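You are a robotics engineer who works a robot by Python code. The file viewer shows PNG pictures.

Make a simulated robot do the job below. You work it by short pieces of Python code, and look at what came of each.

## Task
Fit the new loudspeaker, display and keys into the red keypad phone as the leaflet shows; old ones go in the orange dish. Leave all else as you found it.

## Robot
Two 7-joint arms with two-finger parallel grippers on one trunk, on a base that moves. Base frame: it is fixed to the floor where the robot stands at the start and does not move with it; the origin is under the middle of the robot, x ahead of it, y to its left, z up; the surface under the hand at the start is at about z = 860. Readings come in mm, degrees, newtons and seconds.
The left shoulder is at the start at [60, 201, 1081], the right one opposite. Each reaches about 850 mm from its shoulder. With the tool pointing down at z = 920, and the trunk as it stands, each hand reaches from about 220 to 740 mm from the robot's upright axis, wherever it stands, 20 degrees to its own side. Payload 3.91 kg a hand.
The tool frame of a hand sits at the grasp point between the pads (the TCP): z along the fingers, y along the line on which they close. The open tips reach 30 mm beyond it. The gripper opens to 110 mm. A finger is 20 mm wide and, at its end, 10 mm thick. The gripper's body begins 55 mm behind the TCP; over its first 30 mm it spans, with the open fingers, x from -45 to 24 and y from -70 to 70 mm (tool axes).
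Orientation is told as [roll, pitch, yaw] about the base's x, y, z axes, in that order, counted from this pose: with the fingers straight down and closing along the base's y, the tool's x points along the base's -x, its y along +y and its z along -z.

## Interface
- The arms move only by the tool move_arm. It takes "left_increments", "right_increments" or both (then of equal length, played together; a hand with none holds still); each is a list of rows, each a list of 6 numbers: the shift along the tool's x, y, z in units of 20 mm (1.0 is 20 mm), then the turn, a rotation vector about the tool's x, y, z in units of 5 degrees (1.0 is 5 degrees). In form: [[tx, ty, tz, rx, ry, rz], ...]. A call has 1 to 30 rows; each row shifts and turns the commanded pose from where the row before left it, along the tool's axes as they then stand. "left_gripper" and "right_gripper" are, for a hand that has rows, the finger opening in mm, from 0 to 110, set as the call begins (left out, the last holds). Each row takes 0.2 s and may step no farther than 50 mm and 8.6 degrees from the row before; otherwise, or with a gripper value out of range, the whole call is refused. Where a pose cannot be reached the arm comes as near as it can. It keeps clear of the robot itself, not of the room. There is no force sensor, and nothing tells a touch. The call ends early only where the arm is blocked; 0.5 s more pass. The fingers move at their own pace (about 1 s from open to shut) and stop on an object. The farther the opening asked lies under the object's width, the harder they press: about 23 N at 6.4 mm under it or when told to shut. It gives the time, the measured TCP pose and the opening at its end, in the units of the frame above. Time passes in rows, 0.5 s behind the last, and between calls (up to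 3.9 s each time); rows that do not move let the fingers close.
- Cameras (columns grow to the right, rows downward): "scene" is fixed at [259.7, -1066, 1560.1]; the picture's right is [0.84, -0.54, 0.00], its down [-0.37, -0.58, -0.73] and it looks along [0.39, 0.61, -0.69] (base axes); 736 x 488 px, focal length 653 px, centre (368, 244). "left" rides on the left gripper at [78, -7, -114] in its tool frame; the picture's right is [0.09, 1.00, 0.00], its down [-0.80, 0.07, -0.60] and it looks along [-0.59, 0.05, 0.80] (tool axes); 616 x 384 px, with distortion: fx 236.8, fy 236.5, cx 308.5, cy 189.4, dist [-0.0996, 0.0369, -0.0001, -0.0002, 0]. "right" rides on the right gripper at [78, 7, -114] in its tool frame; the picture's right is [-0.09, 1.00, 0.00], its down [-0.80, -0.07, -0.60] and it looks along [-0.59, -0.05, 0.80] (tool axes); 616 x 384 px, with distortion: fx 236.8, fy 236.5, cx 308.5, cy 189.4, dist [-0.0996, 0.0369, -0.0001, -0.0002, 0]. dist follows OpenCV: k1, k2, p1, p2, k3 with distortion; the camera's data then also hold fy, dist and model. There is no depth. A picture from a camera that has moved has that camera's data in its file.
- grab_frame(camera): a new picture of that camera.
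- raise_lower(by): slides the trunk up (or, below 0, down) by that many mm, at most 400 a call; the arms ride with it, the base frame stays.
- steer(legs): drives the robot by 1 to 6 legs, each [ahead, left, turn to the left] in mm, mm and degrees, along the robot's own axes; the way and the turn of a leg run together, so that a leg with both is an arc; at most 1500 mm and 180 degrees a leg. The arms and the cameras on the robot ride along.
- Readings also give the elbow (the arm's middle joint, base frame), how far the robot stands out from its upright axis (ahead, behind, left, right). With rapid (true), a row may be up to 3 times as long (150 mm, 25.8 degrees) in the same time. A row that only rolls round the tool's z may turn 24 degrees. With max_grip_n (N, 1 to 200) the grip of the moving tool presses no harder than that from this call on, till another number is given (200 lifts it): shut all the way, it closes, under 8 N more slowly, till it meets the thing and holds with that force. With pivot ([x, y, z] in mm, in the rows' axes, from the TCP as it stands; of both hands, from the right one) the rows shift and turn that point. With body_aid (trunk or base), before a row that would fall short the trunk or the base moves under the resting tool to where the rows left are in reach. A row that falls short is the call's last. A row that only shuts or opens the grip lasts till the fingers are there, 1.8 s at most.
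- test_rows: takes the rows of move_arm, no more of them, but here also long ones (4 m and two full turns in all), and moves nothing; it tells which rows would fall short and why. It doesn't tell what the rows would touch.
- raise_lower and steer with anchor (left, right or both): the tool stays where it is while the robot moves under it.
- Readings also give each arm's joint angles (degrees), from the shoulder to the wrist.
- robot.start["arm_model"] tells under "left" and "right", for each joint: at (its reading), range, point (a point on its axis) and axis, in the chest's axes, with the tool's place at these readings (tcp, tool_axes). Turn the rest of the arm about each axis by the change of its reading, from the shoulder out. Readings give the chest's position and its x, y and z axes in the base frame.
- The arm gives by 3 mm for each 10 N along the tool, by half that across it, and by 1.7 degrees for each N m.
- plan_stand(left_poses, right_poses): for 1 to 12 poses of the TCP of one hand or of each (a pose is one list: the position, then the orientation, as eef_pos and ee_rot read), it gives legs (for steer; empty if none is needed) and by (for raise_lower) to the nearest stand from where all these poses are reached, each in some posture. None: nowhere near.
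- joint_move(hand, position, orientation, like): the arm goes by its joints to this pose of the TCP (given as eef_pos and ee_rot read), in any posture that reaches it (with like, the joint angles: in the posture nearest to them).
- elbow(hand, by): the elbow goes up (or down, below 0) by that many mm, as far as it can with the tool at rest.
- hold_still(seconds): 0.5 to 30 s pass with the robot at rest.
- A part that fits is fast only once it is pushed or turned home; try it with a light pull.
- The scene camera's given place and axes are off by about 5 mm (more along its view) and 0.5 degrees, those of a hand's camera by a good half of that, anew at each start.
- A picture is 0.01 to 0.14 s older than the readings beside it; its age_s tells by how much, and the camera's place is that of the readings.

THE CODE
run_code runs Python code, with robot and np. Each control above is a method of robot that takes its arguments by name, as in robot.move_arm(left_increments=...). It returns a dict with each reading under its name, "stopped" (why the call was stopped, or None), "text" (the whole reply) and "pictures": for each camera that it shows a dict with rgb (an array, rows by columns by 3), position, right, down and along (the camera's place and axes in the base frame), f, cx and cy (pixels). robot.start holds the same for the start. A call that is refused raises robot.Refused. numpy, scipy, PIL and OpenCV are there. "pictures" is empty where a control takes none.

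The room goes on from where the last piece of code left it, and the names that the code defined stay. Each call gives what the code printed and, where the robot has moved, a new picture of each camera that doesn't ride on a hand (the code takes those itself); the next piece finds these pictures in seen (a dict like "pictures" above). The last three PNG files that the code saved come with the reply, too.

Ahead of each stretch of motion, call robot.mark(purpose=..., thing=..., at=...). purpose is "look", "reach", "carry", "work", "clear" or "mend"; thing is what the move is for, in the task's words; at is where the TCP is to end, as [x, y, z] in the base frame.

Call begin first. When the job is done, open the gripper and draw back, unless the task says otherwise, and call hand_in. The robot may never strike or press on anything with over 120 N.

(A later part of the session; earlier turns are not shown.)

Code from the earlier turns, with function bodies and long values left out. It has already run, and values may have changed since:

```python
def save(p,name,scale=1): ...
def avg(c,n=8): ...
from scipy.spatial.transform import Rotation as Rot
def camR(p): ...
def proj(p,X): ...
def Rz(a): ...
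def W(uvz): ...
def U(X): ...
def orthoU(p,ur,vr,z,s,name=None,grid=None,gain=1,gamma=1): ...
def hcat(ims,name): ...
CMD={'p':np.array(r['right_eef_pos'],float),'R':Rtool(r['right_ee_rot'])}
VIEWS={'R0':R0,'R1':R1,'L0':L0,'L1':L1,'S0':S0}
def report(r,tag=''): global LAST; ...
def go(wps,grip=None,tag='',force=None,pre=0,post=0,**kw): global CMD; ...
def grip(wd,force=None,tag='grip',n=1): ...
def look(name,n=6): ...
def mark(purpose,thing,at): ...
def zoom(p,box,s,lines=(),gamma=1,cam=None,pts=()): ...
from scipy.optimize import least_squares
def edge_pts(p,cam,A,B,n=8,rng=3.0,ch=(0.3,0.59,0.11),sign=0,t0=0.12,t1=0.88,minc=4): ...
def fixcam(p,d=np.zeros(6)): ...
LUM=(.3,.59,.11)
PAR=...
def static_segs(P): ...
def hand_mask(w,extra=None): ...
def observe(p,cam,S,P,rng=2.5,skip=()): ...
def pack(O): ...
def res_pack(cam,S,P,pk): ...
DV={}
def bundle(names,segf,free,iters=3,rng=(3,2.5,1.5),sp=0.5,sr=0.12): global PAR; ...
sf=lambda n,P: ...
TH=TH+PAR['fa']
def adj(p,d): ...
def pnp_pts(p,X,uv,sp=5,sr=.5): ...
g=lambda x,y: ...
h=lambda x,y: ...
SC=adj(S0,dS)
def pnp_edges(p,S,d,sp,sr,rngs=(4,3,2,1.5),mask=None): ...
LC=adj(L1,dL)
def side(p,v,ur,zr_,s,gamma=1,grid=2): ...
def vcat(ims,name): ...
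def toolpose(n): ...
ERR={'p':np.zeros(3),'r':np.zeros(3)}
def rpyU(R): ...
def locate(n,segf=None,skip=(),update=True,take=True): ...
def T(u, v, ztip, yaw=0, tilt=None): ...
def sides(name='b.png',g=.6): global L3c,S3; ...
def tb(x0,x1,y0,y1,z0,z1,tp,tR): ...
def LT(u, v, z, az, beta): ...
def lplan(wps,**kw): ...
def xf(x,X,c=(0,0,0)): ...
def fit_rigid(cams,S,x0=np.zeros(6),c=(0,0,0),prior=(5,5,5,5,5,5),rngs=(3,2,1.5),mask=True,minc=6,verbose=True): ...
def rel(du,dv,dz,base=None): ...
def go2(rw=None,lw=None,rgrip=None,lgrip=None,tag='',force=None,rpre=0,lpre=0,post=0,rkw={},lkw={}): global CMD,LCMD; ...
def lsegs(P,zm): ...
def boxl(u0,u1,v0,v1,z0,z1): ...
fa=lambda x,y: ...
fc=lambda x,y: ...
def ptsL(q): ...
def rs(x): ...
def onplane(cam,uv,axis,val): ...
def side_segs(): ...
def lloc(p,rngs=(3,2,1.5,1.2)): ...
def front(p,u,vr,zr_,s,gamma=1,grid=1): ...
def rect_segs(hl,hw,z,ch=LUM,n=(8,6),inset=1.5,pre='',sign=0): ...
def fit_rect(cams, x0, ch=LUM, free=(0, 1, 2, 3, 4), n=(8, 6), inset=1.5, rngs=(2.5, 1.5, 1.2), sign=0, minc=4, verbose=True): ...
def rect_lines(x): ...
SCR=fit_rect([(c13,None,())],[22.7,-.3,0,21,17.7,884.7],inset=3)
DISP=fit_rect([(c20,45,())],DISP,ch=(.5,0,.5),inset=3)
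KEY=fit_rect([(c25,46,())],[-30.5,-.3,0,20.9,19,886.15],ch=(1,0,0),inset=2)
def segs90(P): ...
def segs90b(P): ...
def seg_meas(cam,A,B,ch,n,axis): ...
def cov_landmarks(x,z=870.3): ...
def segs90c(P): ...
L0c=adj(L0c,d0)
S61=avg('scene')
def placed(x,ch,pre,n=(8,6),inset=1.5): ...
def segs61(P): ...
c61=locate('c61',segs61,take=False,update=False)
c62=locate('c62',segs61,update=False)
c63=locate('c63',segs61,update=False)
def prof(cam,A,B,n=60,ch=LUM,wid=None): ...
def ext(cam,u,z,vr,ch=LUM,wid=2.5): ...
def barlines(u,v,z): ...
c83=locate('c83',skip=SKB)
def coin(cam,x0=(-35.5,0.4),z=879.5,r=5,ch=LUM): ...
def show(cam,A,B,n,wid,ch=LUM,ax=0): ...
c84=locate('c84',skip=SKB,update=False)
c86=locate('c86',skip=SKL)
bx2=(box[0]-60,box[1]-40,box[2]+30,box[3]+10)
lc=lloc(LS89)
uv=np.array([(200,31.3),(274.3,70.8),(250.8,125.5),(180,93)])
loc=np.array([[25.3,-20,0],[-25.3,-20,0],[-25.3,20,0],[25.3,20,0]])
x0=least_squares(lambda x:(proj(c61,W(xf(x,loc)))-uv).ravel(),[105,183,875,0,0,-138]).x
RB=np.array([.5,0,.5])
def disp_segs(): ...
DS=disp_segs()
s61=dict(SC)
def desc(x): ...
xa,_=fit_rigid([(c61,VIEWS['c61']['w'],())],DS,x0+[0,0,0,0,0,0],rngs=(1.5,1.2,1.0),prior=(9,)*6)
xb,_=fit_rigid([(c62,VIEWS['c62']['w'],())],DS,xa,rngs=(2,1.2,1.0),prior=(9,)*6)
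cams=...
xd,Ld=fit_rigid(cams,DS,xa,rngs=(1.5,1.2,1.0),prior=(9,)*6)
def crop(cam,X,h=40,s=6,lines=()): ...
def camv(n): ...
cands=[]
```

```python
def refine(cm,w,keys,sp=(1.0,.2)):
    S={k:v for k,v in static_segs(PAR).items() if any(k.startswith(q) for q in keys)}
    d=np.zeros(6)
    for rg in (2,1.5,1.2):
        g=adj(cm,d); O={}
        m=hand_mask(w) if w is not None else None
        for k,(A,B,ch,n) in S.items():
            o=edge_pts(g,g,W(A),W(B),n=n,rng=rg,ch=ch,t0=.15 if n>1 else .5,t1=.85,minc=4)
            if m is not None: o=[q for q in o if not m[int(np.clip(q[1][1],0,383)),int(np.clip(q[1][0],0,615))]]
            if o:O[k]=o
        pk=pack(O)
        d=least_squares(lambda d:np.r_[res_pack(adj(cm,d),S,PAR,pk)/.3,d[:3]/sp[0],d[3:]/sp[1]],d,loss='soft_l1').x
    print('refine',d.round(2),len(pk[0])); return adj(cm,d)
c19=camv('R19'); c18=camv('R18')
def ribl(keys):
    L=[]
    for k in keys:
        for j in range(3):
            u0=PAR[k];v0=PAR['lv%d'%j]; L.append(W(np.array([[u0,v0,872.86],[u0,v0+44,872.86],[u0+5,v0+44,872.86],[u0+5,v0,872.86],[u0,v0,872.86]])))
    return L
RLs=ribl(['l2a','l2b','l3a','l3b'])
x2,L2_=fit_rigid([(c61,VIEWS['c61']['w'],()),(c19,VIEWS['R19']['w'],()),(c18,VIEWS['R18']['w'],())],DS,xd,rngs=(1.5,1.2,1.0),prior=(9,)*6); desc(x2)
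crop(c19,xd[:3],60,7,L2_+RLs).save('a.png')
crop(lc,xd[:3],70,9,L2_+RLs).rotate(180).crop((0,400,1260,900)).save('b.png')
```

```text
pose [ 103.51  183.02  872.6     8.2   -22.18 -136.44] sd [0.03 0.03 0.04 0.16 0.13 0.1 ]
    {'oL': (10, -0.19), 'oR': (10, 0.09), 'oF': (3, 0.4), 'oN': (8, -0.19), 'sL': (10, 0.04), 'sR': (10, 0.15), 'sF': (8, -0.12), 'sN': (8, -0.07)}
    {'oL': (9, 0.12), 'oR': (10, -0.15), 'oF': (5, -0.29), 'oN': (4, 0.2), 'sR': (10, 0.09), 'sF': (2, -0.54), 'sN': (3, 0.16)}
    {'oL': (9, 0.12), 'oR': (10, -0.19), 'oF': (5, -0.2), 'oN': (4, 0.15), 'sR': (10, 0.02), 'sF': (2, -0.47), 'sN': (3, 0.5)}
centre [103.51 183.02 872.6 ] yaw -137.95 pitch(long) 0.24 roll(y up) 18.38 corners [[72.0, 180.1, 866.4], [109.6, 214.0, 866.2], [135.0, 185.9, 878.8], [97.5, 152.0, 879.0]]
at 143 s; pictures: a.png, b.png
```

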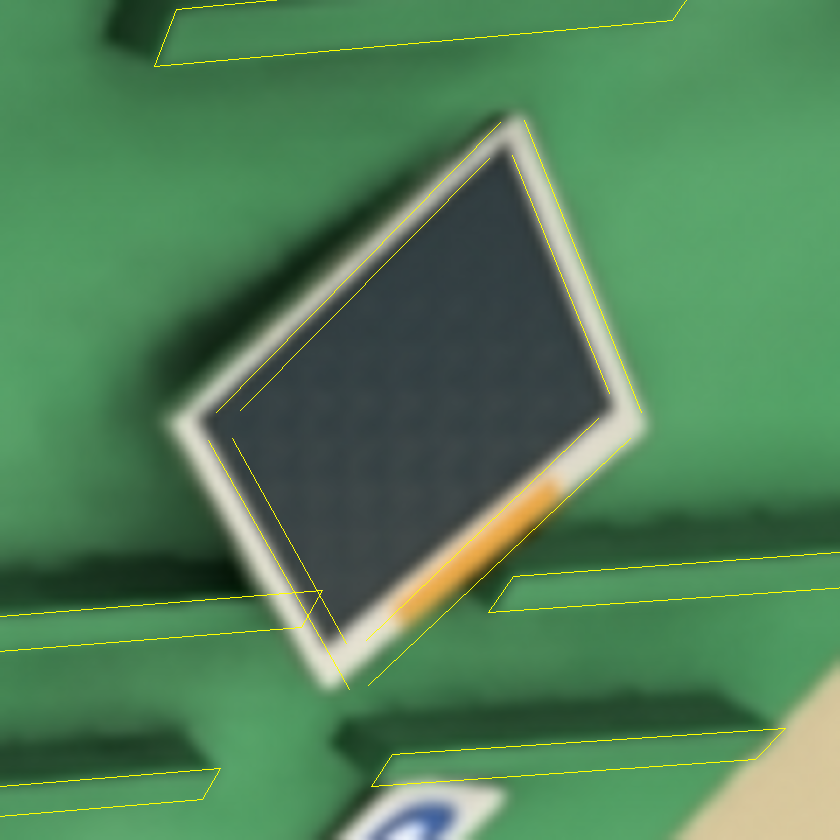

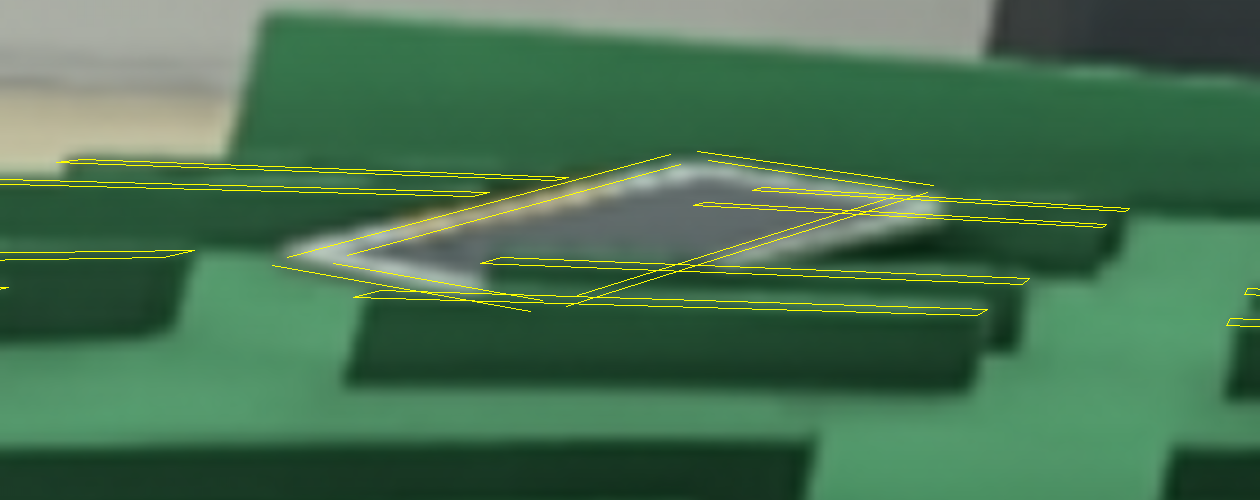

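```python
def pose_from(c,yaw,pitch,roll):
    return np.r_[c,Rot.from_euler('ZYX',[yaw,-pitch,roll],degrees=True).as_rotvec(degrees=True)]
xg=pose_from([103.7,183.0,872.2],-137.6,0,12.3)
cams=[(c61,VIEWS['c61']['w'],()),(c62,VIEWS['c62']['w'],()),(c19,VIEWS['R19']['w'],('oL','oF')),(c18,VIEWS['R18']['w'],('oL','oF'))]
x2,L2_=fit_rigid(cams,DS,xg,rngs=(1.5,1.2,1.0),prior=(9,)*6); desc(x2)
hcat([crop(c19,xd[:3],50,6,L2_+RLs),crop(c61,xd[:3],55,6,L2_+RLs)],'a.png')
vcat([crop(lc,xd[:3],70,9,L2_+RLs).rotate(180).crop((0,400,1260,900)),crop(s61,xd[:3],25,14,L2_+RLs).crop((0,170,700,540))],'b.png')
```

```text
pose [ 103.97  182.72  871.48    6.65  -16.67 -137.22] sd [0.02 0.02 0.03 0.11 0.12 0.08]
    {'oL': (10, -0.58), 'oR': (10, -0.18), 'oF': (8, -0.01), 'oN': (8, 0.06), 'sL': (10, -0.2), 'sR': (10, -0.12), 'sF': (1, -0.94), 'sN': (8, 0.26)}
    {'oL': (10, -0.33), 'oR': (10, -0.67), 'oF': (8, 0.14), 'oN': (8, -0.2), 'sL': (10, -0.03), 'sR': (10, -0.62), 'sN': (8, -0.03)}
    {'oR': (10, 0.08), 'oN': (8, -0.22), 'sL': (10, -0.14), 'sR': (10, 0.02), 'sF': (8, -0.03), 'sN': (8, 0.19)}
    {'oR': (10, 0.0), 'oN': (8, -0.28), 'sL': (10, -0.17), 'sR': (10, -0.04), 'sF': (8, 0.03), 'sN': (8, 0.15)}
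centre [103.97 182.72 871.48] yaw -138.05 pitch(long) -0.19 roll(y up) 13.92 corners [[72.2, 180.3, 866.6], [109.8, 214.1, 866.8], [135.7, 185.2, 876.4], [98.1, 151.4, 876.2]]
at 143 s; pictures: a.png, b.png
```

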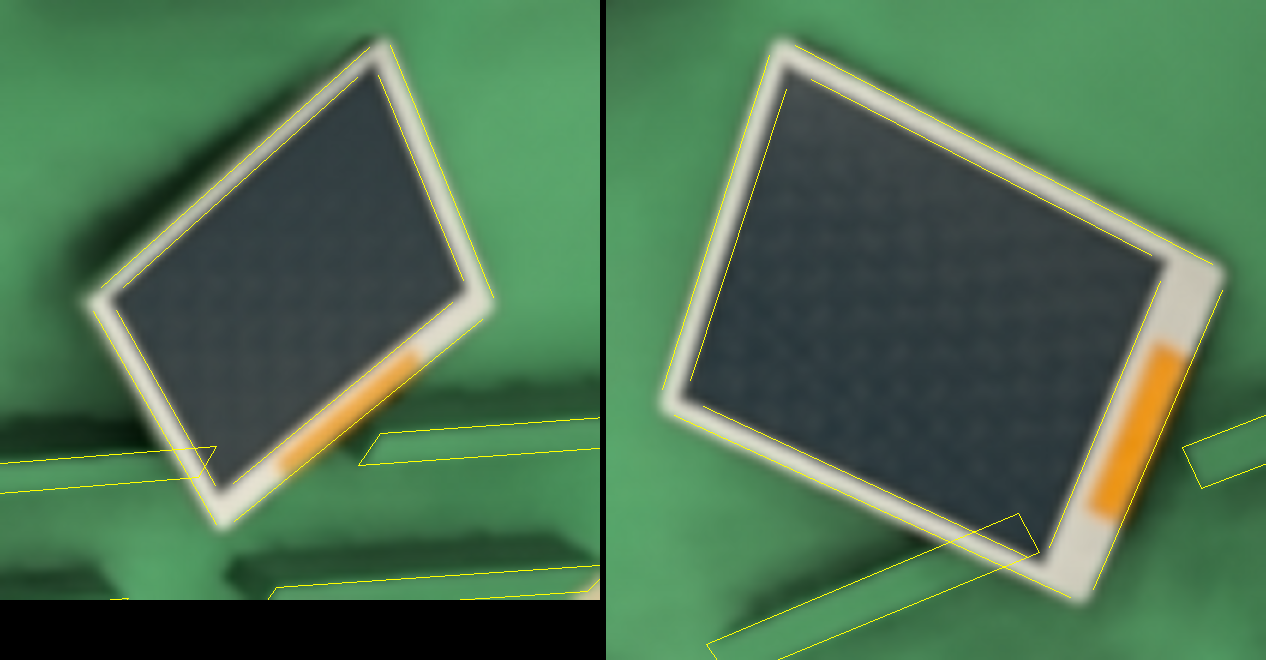

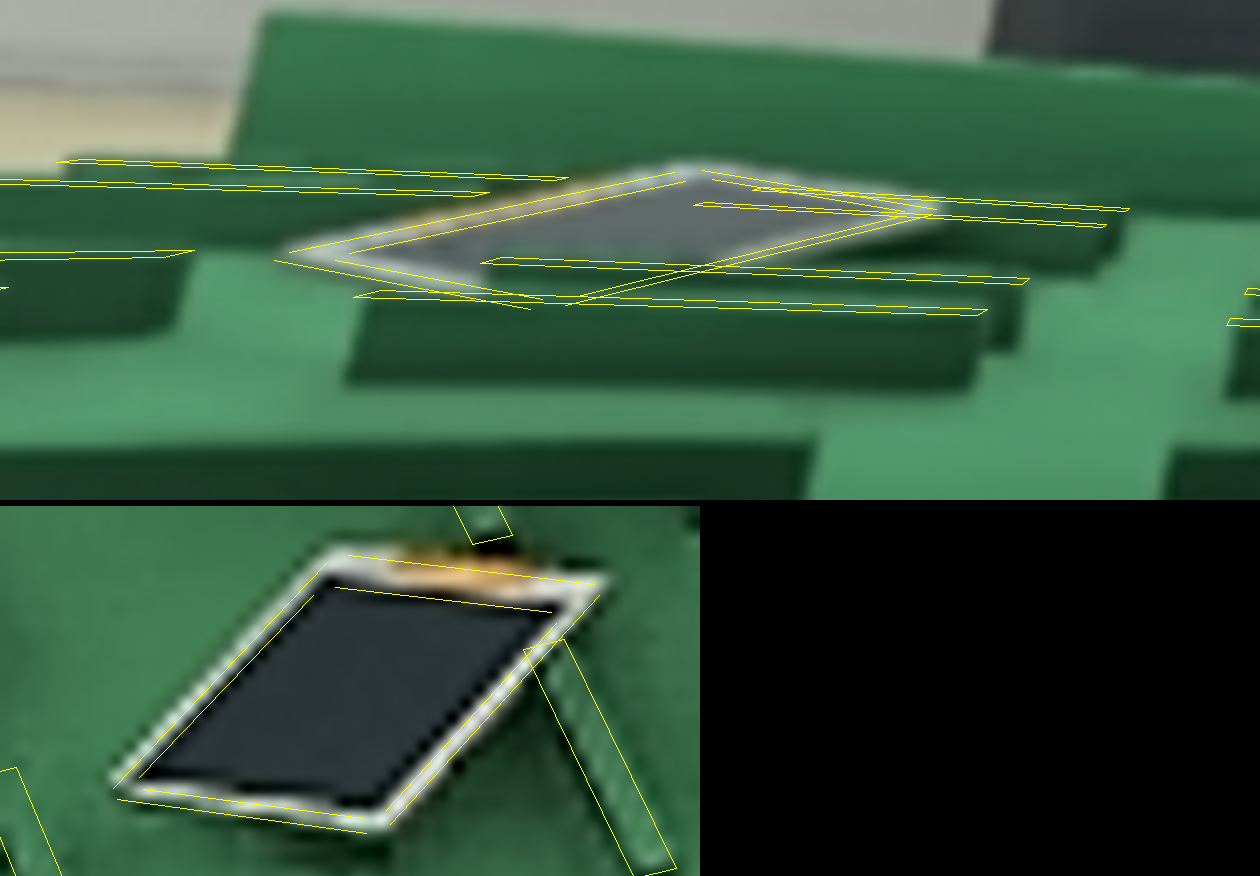

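```python
print([ (j['at'],j['range']) for j in robot.start['arm_model']['right']['joints']] if 'joints' in robot.start['arm_model']['right'] else robot.start['arm_model']['right'])
print({k:v for k,v in LAST.items() if 'joint' in k or 'elbow' in k})
XD=pose_from([103.8,182.9,872.35],-137.8,0,12.8)
def TD(x,ly,lz,lx=0,flip=False):
    # tool pose with TIP at local (lx,ly,lz) of a part with pose x, closing along the part's x
    Rd=Rot.from_rotvec(x[3:6],degrees=True).as_matrix()
    yt=Rd[:,0] if flip else -Rd[:,0]; zt=-Rd[:,2]; Ru=np.stack([np.cross(yt,zt),yt,zt],1)
    R=Rz(TH)@Rot.from_rotvec(-ERR['r'],degrees=True).as_matrix()@Ru
    return (W(x[:3]+Rd@[lx,ly,lz]-ERR['p'])-R@[0,0,30],R)
def rows_to(wps,start=None):
    st=start or CMD; p_,R_=st['p'],st['R']; rows=[]
    for q,R2 in wps:
        rows.append(np.r_[R_.T@(q-p_)/20,Rot.from_matrix(R_.T@R2).as_rotvec(degrees=True)/5].tolist()); p_,R_=q,R2
    return rows
wps=[rel(0,0,25),TD(XD,16,25),TD(XD,16,-1),TD(XD,16,25),T(60,100,905,20),T(21,16,905,90),T(21,16,883.6,90)]
r=robot.test_rows(right_increments=rows_to(wps)); print(r['text'])
```

```text
{'at': [7.41, 6.02, -7.93, 111.76, -21.76, 58.69, -4.44], 'range': [[-129.0, 129.0], [-84.0, 118.0], [-147.0, 147.0], [2.0, 152.0], [-164.0, 164.0], [-115.0, 115.0], [-172.0, 172.0]], 'point': [[58.6, -145.6, -150.8], [58.3, -200.6, 0.5], [68.7, -236.4, 94.8], [93.0, -320.0, 314.8], [178.2, -326.6, 263.1], [359.1, -340.7, 153.2], [359.3, -340.7, 83.2]], 'axis': [[0.0014, 0.3422, -0.9396], [0.1285, 0.9318, 0.3396], [0.1026, -0.3531, 0.93], [0.2634, 0.9112, 0.3169], [0.8529, -0.0664, -0.5179], [0.0774, 0.997, -0.0003], [0.0021, -0.0005, -1.0]], 'slides': [False, False, False, False, False, False, False], 'tcp': [359.5, -340.8, -51.8], 'tool_axes': [[-1.0, 0.0, -0.0021], [0.0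, 1.0, -0.0005], [0.0021, -0.0005, -1.0]]}
{'left_joint angles': [-59.7, 67.2, 9.7, 109.8, -142.9, 52.9, 149.7], 'left_elbow': [286.3, -142.1, 1297.8], 'right_joint angles': [7.5, 25.3, -12.6, 113.4, -22.8, 37.5, 10.9], 'right_elbow': [276.1, -460.0, 1362.6], "right joints allow a turn about the tool's z of": [220.0, -210.0]}
every row is in reach
at 143 s; pictures: scene
```

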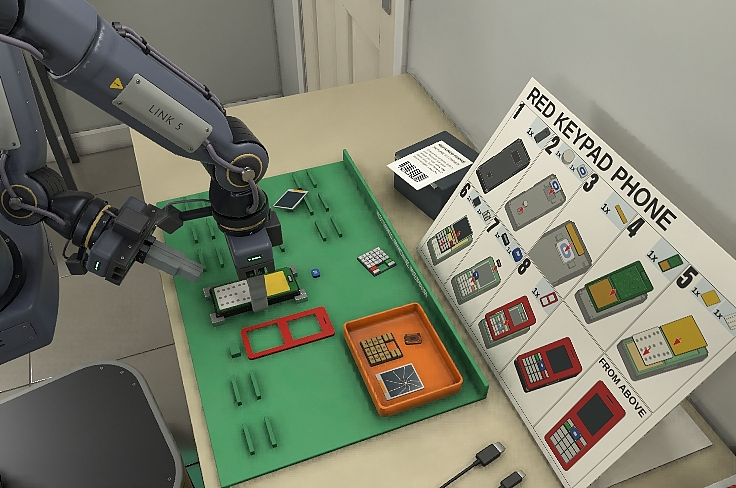

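```python
ERR['p']=np.array([-0.7,0.9,0.7]); ERR['r']=np.array([0.1,0.05,0.1])
ph=TD(XD,17.2,11)
mark('reach','new display',TD(XD,17.2,-1)[0])
go([rel(0,0,28),TD(XD,17.2,30),ph],grip=58,tag='over display',blend=16,vend=200)
p=look('c90'); save(p,'a.png',2)
def segs90d(P):
    return {k:v for k,v in static_segs(P).items() if k[:2] in('l1','l2','l3','c_') and k not in('l3an1',)}
```

```text
over display t 145.7 cmdU [109.65 176.36 915.43] meas-cmd [-1.11  0.44  0.97] cam-cmd [-0.16  2.11  0.07] rot [-0.1, -12.8, -59.5] camrot [ -0.   -12.94 -59.57] w 58.1 chestz 1079.8 stopped None
at 146 s; pictures: scene, a.png
```

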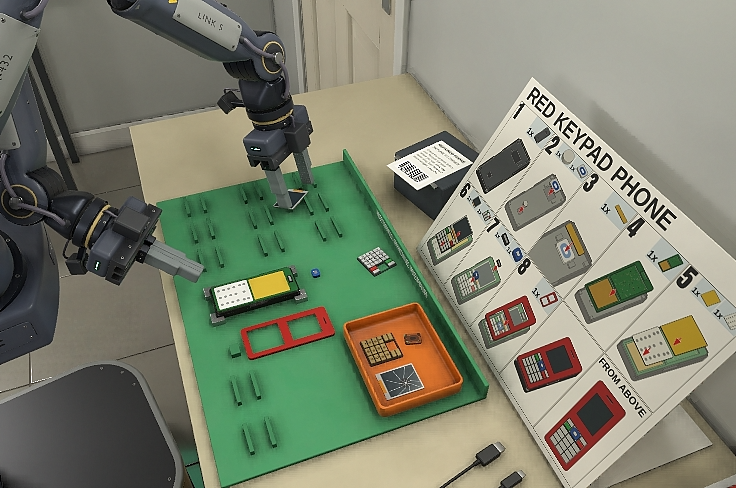

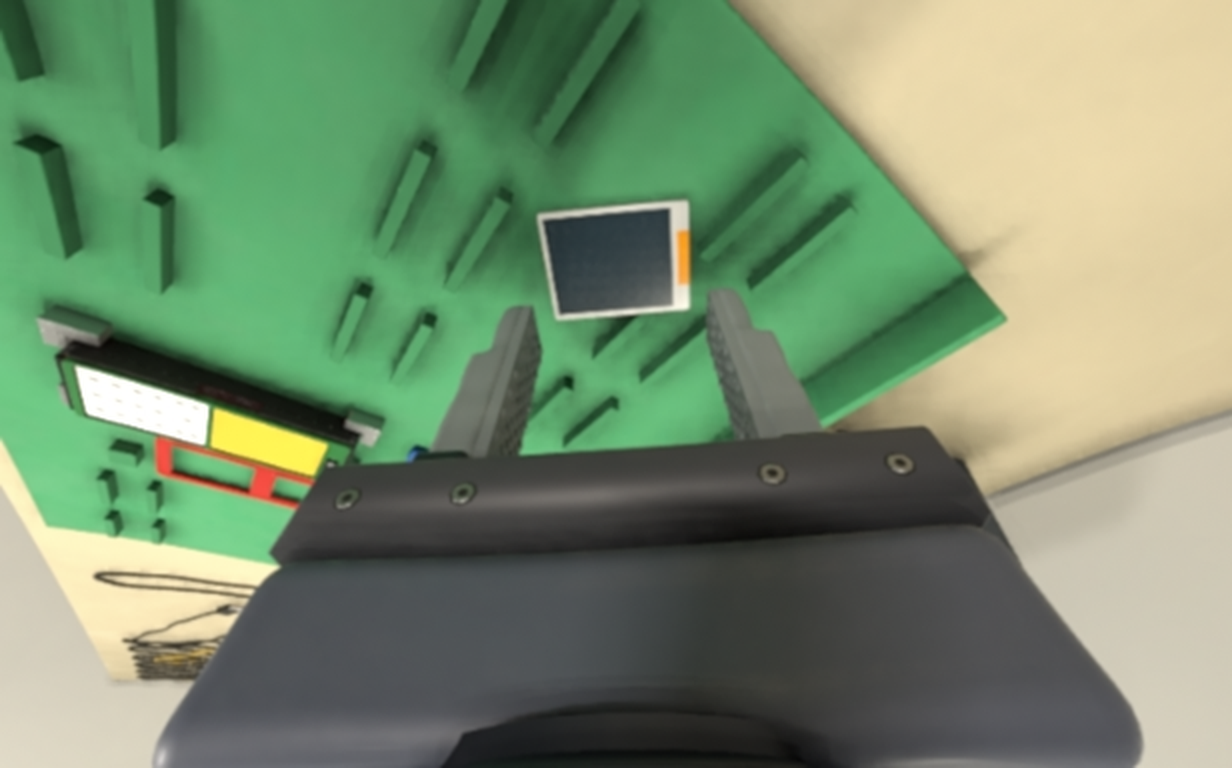

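```python
def segs_rib(P):
    S={}; z=P['zr']
    for k in ('l1a','l1b','l2a','l2b','l3a','l3b'):
        for j in range(3):
            v=P['lv%d'%j]; u=P[k]
            S[k+'n%d'%j]=([u,v+3,z],[u,v+41,z],LUM,5)
            S[k+'f%d'%j]=([u+5,v+3,z],[u+5,v+41,z],LUM,5)
            S[k+'e%d'%j]=([u+1,v,z],[u+4,v,z],LUM,1)
            S[k+'g%d'%j]=([u+1,v+44,z],[u+4,v+44,z],LUM,1)
    return S
VIEWS['c90']['skip']=('l3an1','l3af1','l3ag1')
c90=locate('c90',segs_rib,take=False,update=False)
x90,L90=fit_rigid([(c90,p['w'],())],DS,XD,rngs=(2,1.2,1.0),prior=(9,)*6); desc(x90)
zoom(p,(150,40,450,230),4.5,lines=L90+ribl(['l2a','l2b','l3a','l3b']),cam=c90).save('a.png')
LS90=avg('left',16); lc=lloc(LS90); crop(lc,xd[:3],70,9,RLs).rotate(180).crop((0,300,1260,900)).save('b.png')
```

```text
c90 TIP [113.01 172.99 887.27] rpy [ -0.05 -12.86 -47.86] | tip-cmd [-1.12  1.61  1.08] rot err [0.02 0.05 0.03] | d [-0.94 -0.52  1.01  0.02  0.09 -0.01] n 113 med 0.19
pose [ 103.75  182.93  871.95    6.87  -17.57 -136.88] sd [0.17 0.14 0.32 0.89 0.78 0.32]
    {'oL': (10, -0.17), 'oR': (10, -0.04), 'oF': (8, 0.28), 'oN': (8, 0.02), 'sL': (10, 0.18), 'sR': (10, 0.0), 'sF': (8, -0.38), 'sN': (8, -0.04)}
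centre [103.75 182.93 871.95] yaw -137.8 pitch(long) -0.06 roll(y up) 14.65 corners [[72.0, 180.3, 866.9], [109.5, 214.3, 866.9], [135.5, 185.6, 877.0], [98.0, 151.6, 877.0]]
[-0.68 -1.   -1.17  0.19 -0.26  0.11] 82 0.15
at 146 s; pictures: a.png, b.png
```

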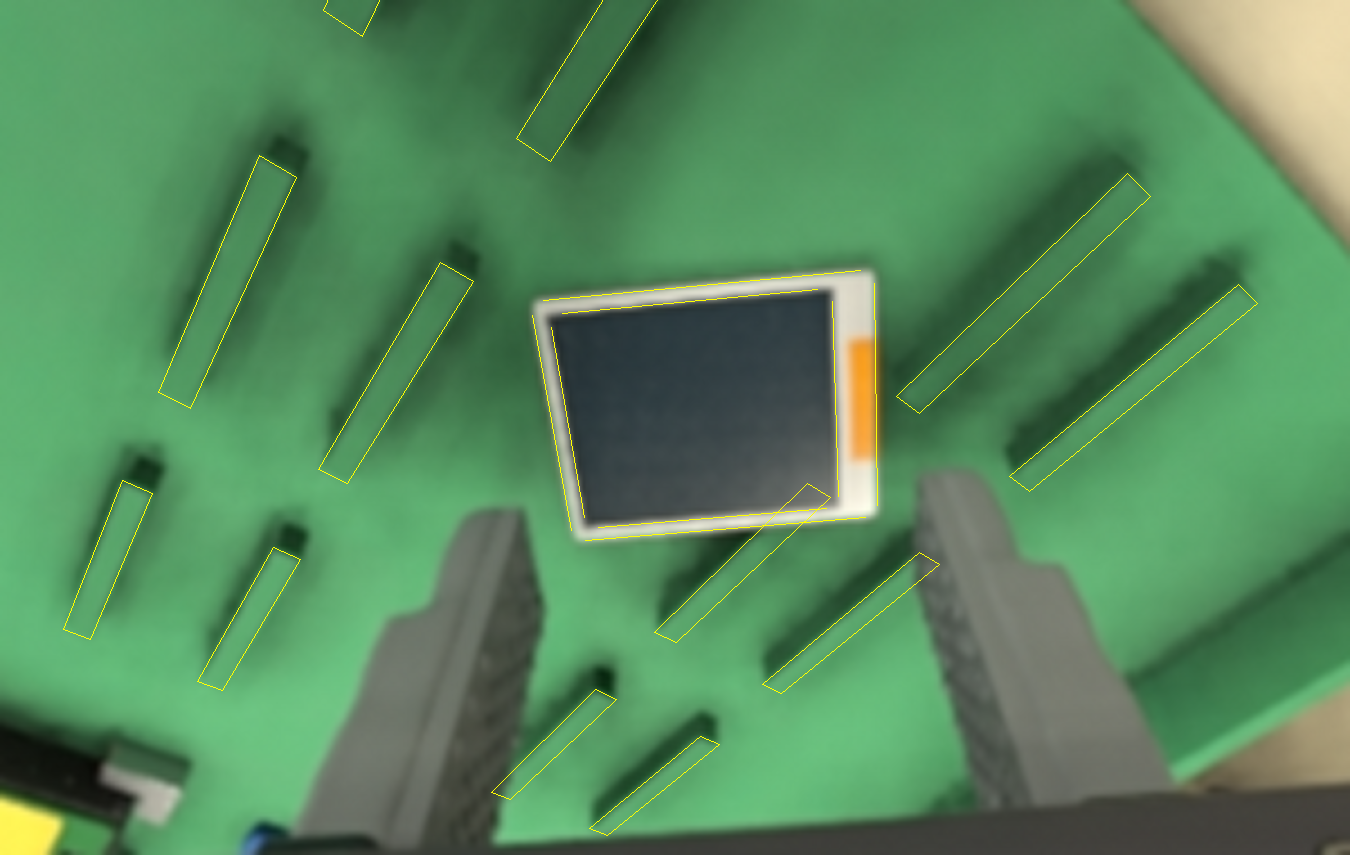

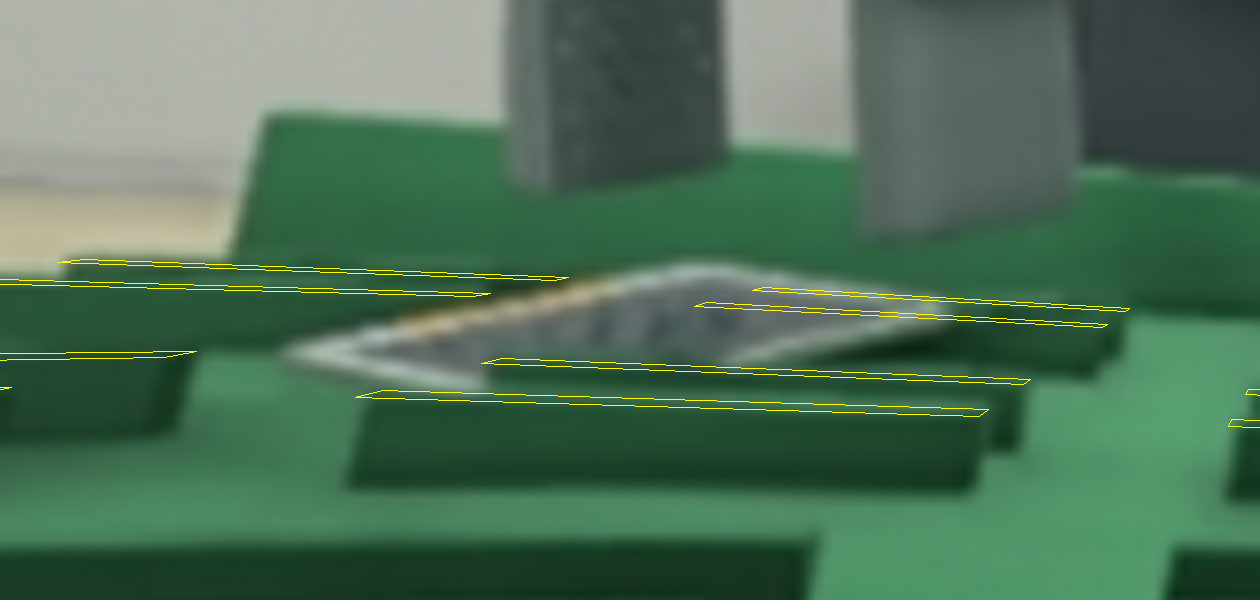

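```python
XD=pose_from([103.78,182.9,872.25],-137.8,0,13.0)
ERR['p']=np.array([-1.0,1.3,1.0]); ERR['r']=np.array([0.02,0.05,0.03])
go([TD(XD,17.2,-1.1)],tag='down',vend=90,acc=300)
p=look('c91'); p['skip']=('l3an1','l3af1','l3ag1')
c91=locate('c91',segs_rib,take=False,update=False)
x91,L91=fit_rigid([(c91,p['w'],())],DS,XD,rngs=(2,1.2,1.0),prior=(9,)*6); desc(x91)
def inloc(n,x):
    tp,tR=toolpose(n); Rd=Rot.from_rotvec(x[3:6],degrees=True).as_matrix(); return (Rd.T@(U(tp+tR@[0,0,30])-x[:3])).round(2)
print('TIP in display frame',inloc('c91',XD),inloc('c91',x91))
zoom(p,(220,70,400,200),7,cam=c91).save('a.png')
LS91=avg('left',16); lc=lloc(LS91); crop(lc,xd[:3],60,11).rotate(180).crop((0,300,1320,900)).save('b.png')
```

```text
down t 146.6 cmdU [111.65 174.01 903.27] meas-cmd [0.48 0.26 1.53] cam-cmd [0.64 0.22 0.6 ] rot [0.0, -12.7, -59.5] camrot [ -0.04 -12.92 -59.59] w 58.1 chestz 1079.8 stopped None
c91 TIP [115.98 170.14 874.88] rpy [ -0.03 -12.88 -47.83] | tip-cmd [-0.23  1.14  0.83] rot err [ 0.09  0.15 -0.01] | d [-0.79  0.88  0.25  0.03  0.02  0.06] n 100 med 0.21
pose [ 103.68  182.76  871.93    6.78  -17.5  -137.04] sd [0.16 0.14 0.3  0.75 0.65 0.29]
    {'oL': (10, -0.13), 'oR': (10, -0.01), 'oF': (8, 0.35), 'oN': (8, 0.06), 'sL': (10, 0.13), 'sR': (10, 0.02), 'sF': (8, -0.41), 'sN': (8, -0.03)}
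centre [103.68 182.76 871.93] yaw -137.96 pitch(long) -0.04 roll(y up) 14.57 corners [[71.9, 180.2, 866.9], [109.5, 214.1, 866.9], [135.4, 185.3, 877.0], [97.9, 151.4, 876.9]]
TIP in display frame [-0.47 17.78 -1.41] [-0.68 17.78 -1.58]
[-0.7  -1.02 -1.09  0.19 -0.26  0.11] 82 0.16
at 147 s; pictures: scene, a.png, b.png
```

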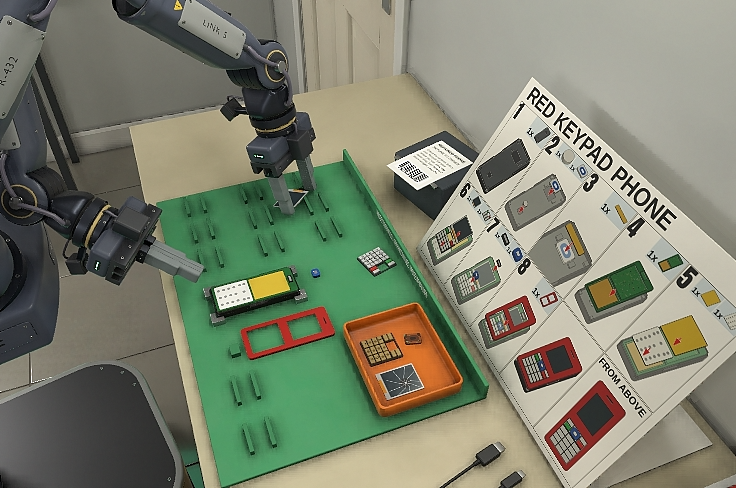

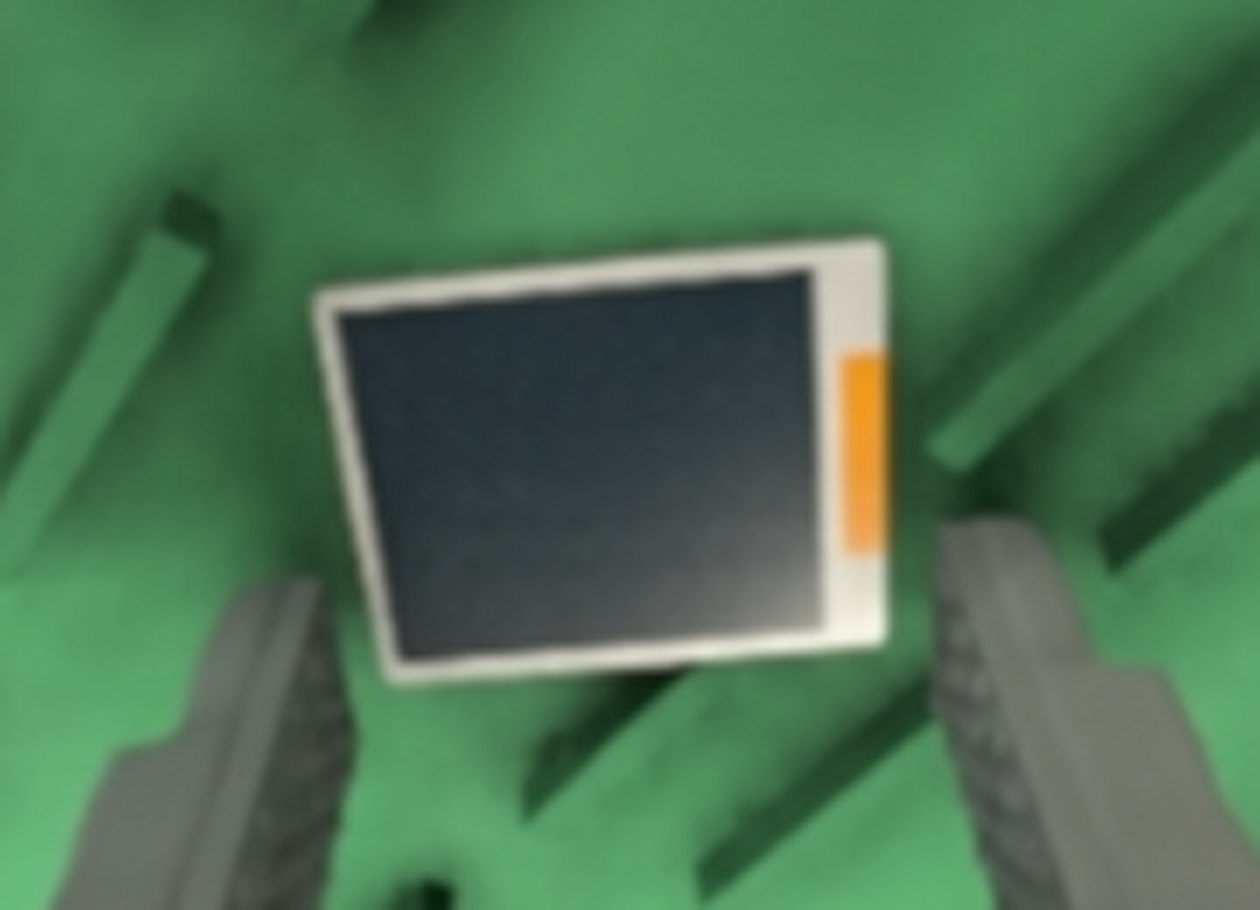

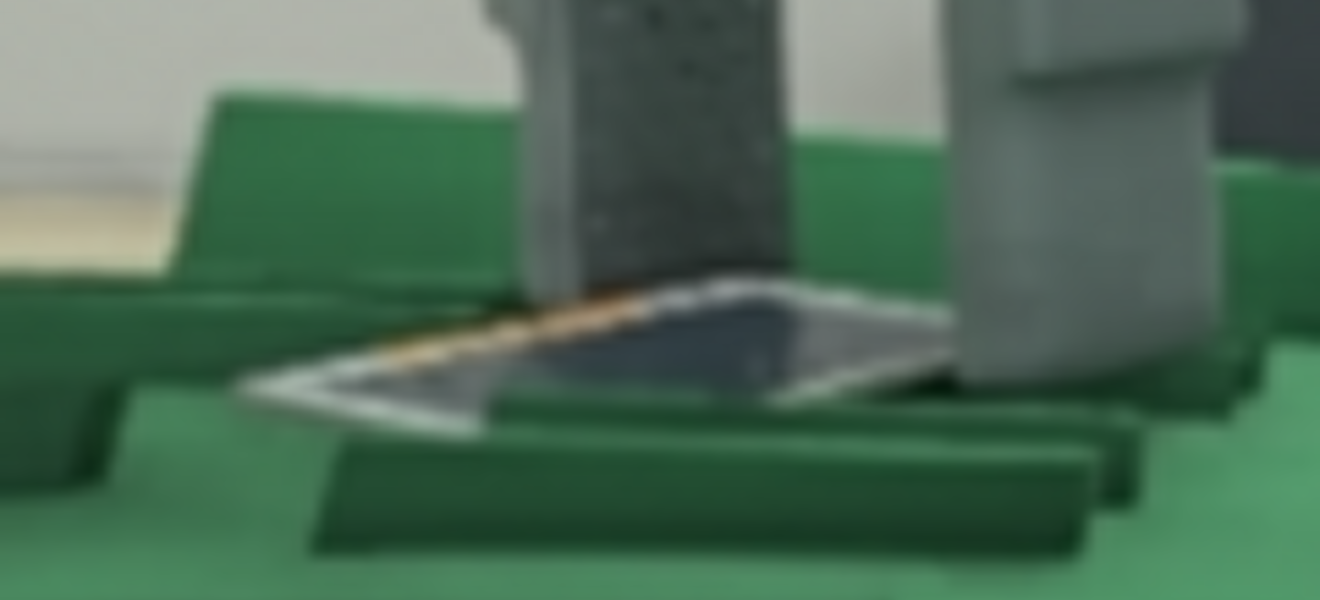

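```python
grip(35,force=11,tag='close')
p=look('c92'); p['skip']=('l3an1','l3af1','l3ag1')
c92=locate('c92',segs_rib,take=False,update=False)
x92,_=fit_rigid([(c92,p['w'],())],DS,XD,rngs=(2,1.2,1.0),prior=(9,)*6); desc(x92); print(inloc('c92',x92))
assert 48.5<p['w']<51
mark('carry','new display',T(21.1,17.7,883.6,90)[0])
go([rel(0,0,5)],tag='lift',acc=150)
p=look('c93'); p['skip']=('l3an1','l3af1','l3ag1')
c93=locate('c93',segs_rib,take=False,update=False)
x93,_=fit_rigid([(c93,p['w'],())],DS,x92+[0,0,5,0,0,0],rngs=(3,1.5,1.0),prior=(9,)*6); desc(x93); print(inloc('c93',x93))
hcat([zoom(VIEWS['c92'],(240,80,380,200),5),zoom(p,(240,80,380,200),5)],'a.png')
LS93=avg('left',16); lc=lloc(LS93); crop(lc,xd[:3],60,11).rotate(180).crop((0,300,1320,900)).save('b.png')
```

```text
close t 148.2 cmdU [111.65 174.01 903.27] meas-cmd [0.11 0.59 1.83] cam-cmd [0.26 0.62 0.94] rot [0.0, -12.7, -59.6] camrot [  0.02 -12.83 -59.62] w 49.0 chestz 1079.8 stopped None
c92 TIP [115.59 170.41 875.1 ] rpy [  0.04 -12.79 -47.86] | tip-cmd [-0.61  1.41  1.05] rot err [ 0.2   0.16 -0.02] | d [-0.78  0.69  0.14  0.04  0.01  0.05] n 95 med 0.2
pose [ 103.43  183.62  872.51    7.31  -16.21 -137.09] sd [0.2  0.16 0.35 0.89 0.76 0.37]
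    {'oL': (10, -0.13), 'oR': (10, -0.05), 'oF': (5, 0.4), 'oN': (5, -0.05), 'sL': (10, 0.14), 'sR': (10, 0.09), 'sF': (5, -0.39), 'sN': (8, 0.02)}
centre [103.43 183.62 872.51] yaw -137.82 pitch(long) -0.77 roll(y up) 13.78 corners [[71.7, 181.1, 867.4], [109.2, 215.0, 868.1], [135.2, 186.2, 877.6], [97.7, 152.2, 876.9]]
[-0.19 18.05 -1.77]
lift t 148.9 cmdU [111.65 174.01 908.27] meas-cmd [ 0.71  0.62 -1.07] cam-cmd [-1.03  1.03 -0.57] rot [0.0, -12.7, -59.6] camrot [  0.1  -12.83 -59.5 ] w 49.0 chestz 1079.8 stopped None
c93 TIP [115.67 170.42 878.96] rpy [  0.04 -12.84 -47.82] | tip-cmd [-0.53  1.42 -0.08] rot err [0.16 0.13 0.01] | d [ 0.57  0.3   0.51 -0.04  0.04 -0.05] n 101 med 0.22
pose [ 103.44  183.69  876.41    7.33  -16.61 -137.06] sd [0.2  0.17 0.36 0.91 0.78 0.39]
    {'oL': (10, -0.15), 'oR': (10, -0.17), 'oF': (5, 0.4), 'oN': (5, -0.08), 'sL': (10, 0.12), 'sR': (10, 0.22), 'sF': (5, -0.35), 'sN': (8, 0.05)}
centre [103.44 183.69 876.41] yaw -137.84 pitch(long) -0.67 roll(y up) 14.08 corners [[71.7, 181.1, 871.2], [109.2, 215.1, 871.8], [135.2, 186.2, 881.6], [97.7, 152.3, 881.0]]
[-0.19 18.12 -1.92]
[-0.72 -0.98 -1.11  0.18 -0.27  0.09] 82 0.14
at 149 s; pictures: scene, a.png, b.png
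```

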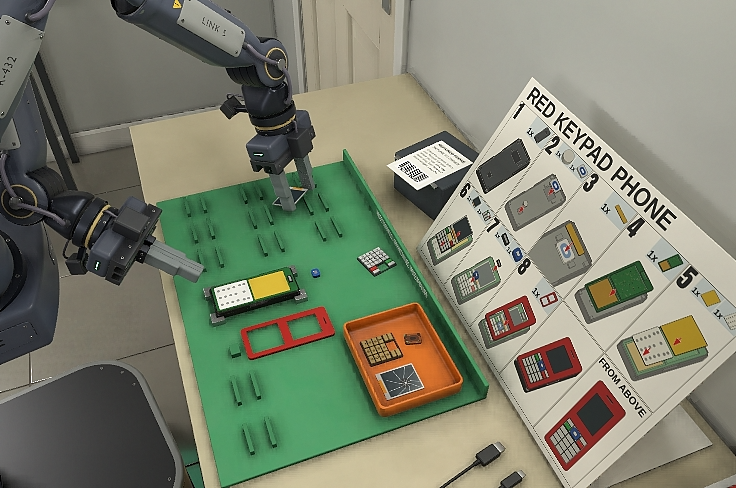

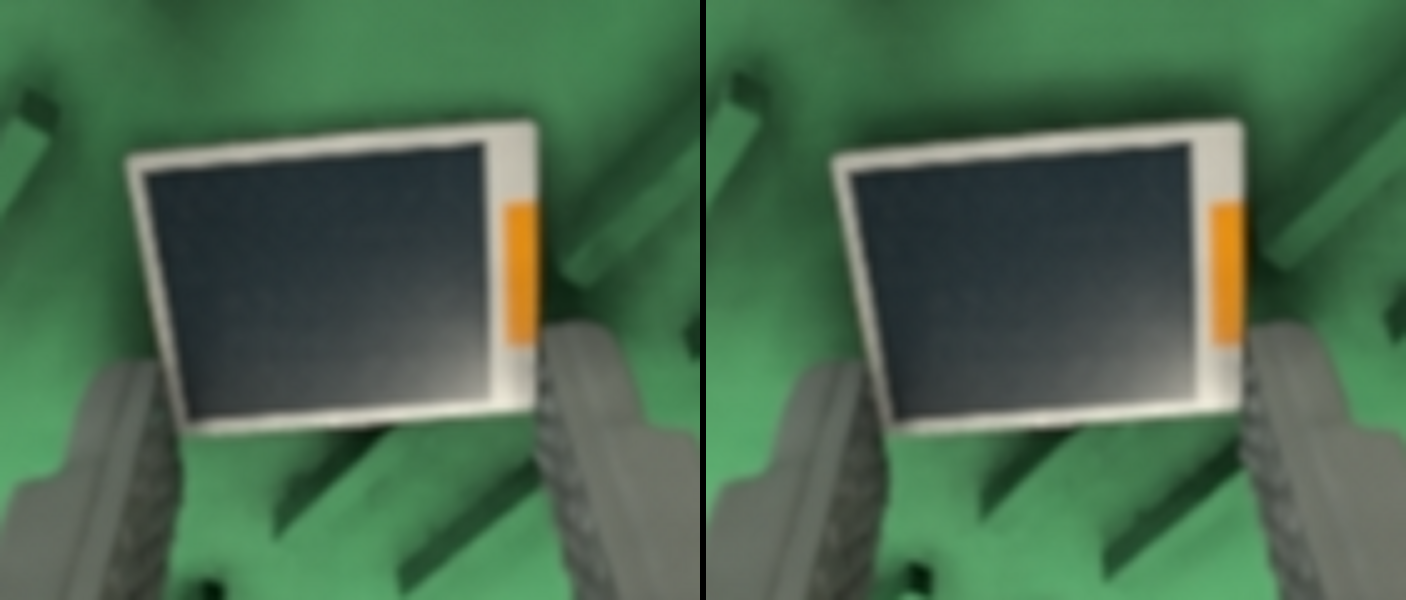

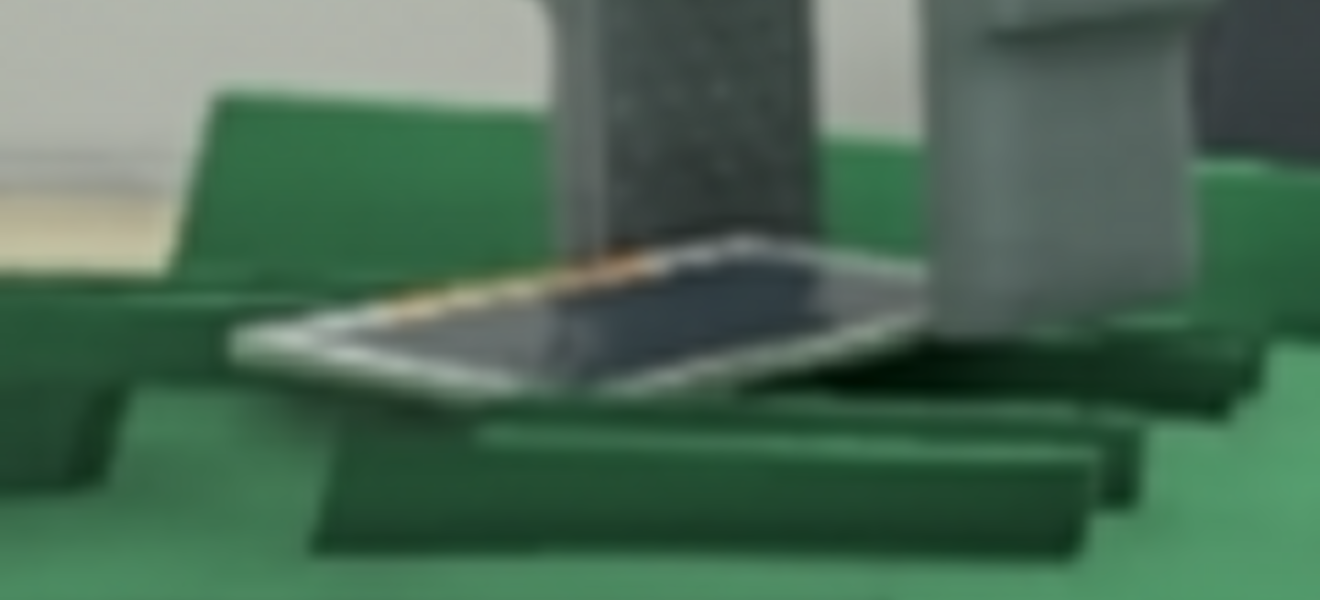

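```python
a_=rel(0,0,22)
ERR['p']=np.array([-0.4,1.1,0.6]); ERR['r']=np.array([0.0,0.0,0.1])
# lift while the turn begins, then over the phone and down
mid=T(108,160,900,-35,[-7,-6.5,0])
go([rel(0,0,9),mid,T(21.1,18.0,902,90),T(21.1,18.0,889.5,90)],tag='to phone',blend=14,v=160,acc=350,vend=120)
p=look('c94'); save(p,'a.png',2)
LS94=avg('left',16); lc=lloc(LS94); zoom(LS94,bx2,7,gamma=.8).rotate(180).save('b.png')
```

```text
to phone t 154.0 cmdU [ 21.5  16.9 918.9] meas-cmd [-1.23 -0.05  1.3 ] cam-cmd [-1.41  0.22  0.27] rot [0.0, 0.1, 78.3] camrot [ 0.04 -0.06 78.21] w 49.0 chestz 1080.0 stopped None
[-0.7  -1.08 -1.28  0.2  -0.29  0.13] 86 0.12
at 154 s; pictures: scene, a.png, b.png
```

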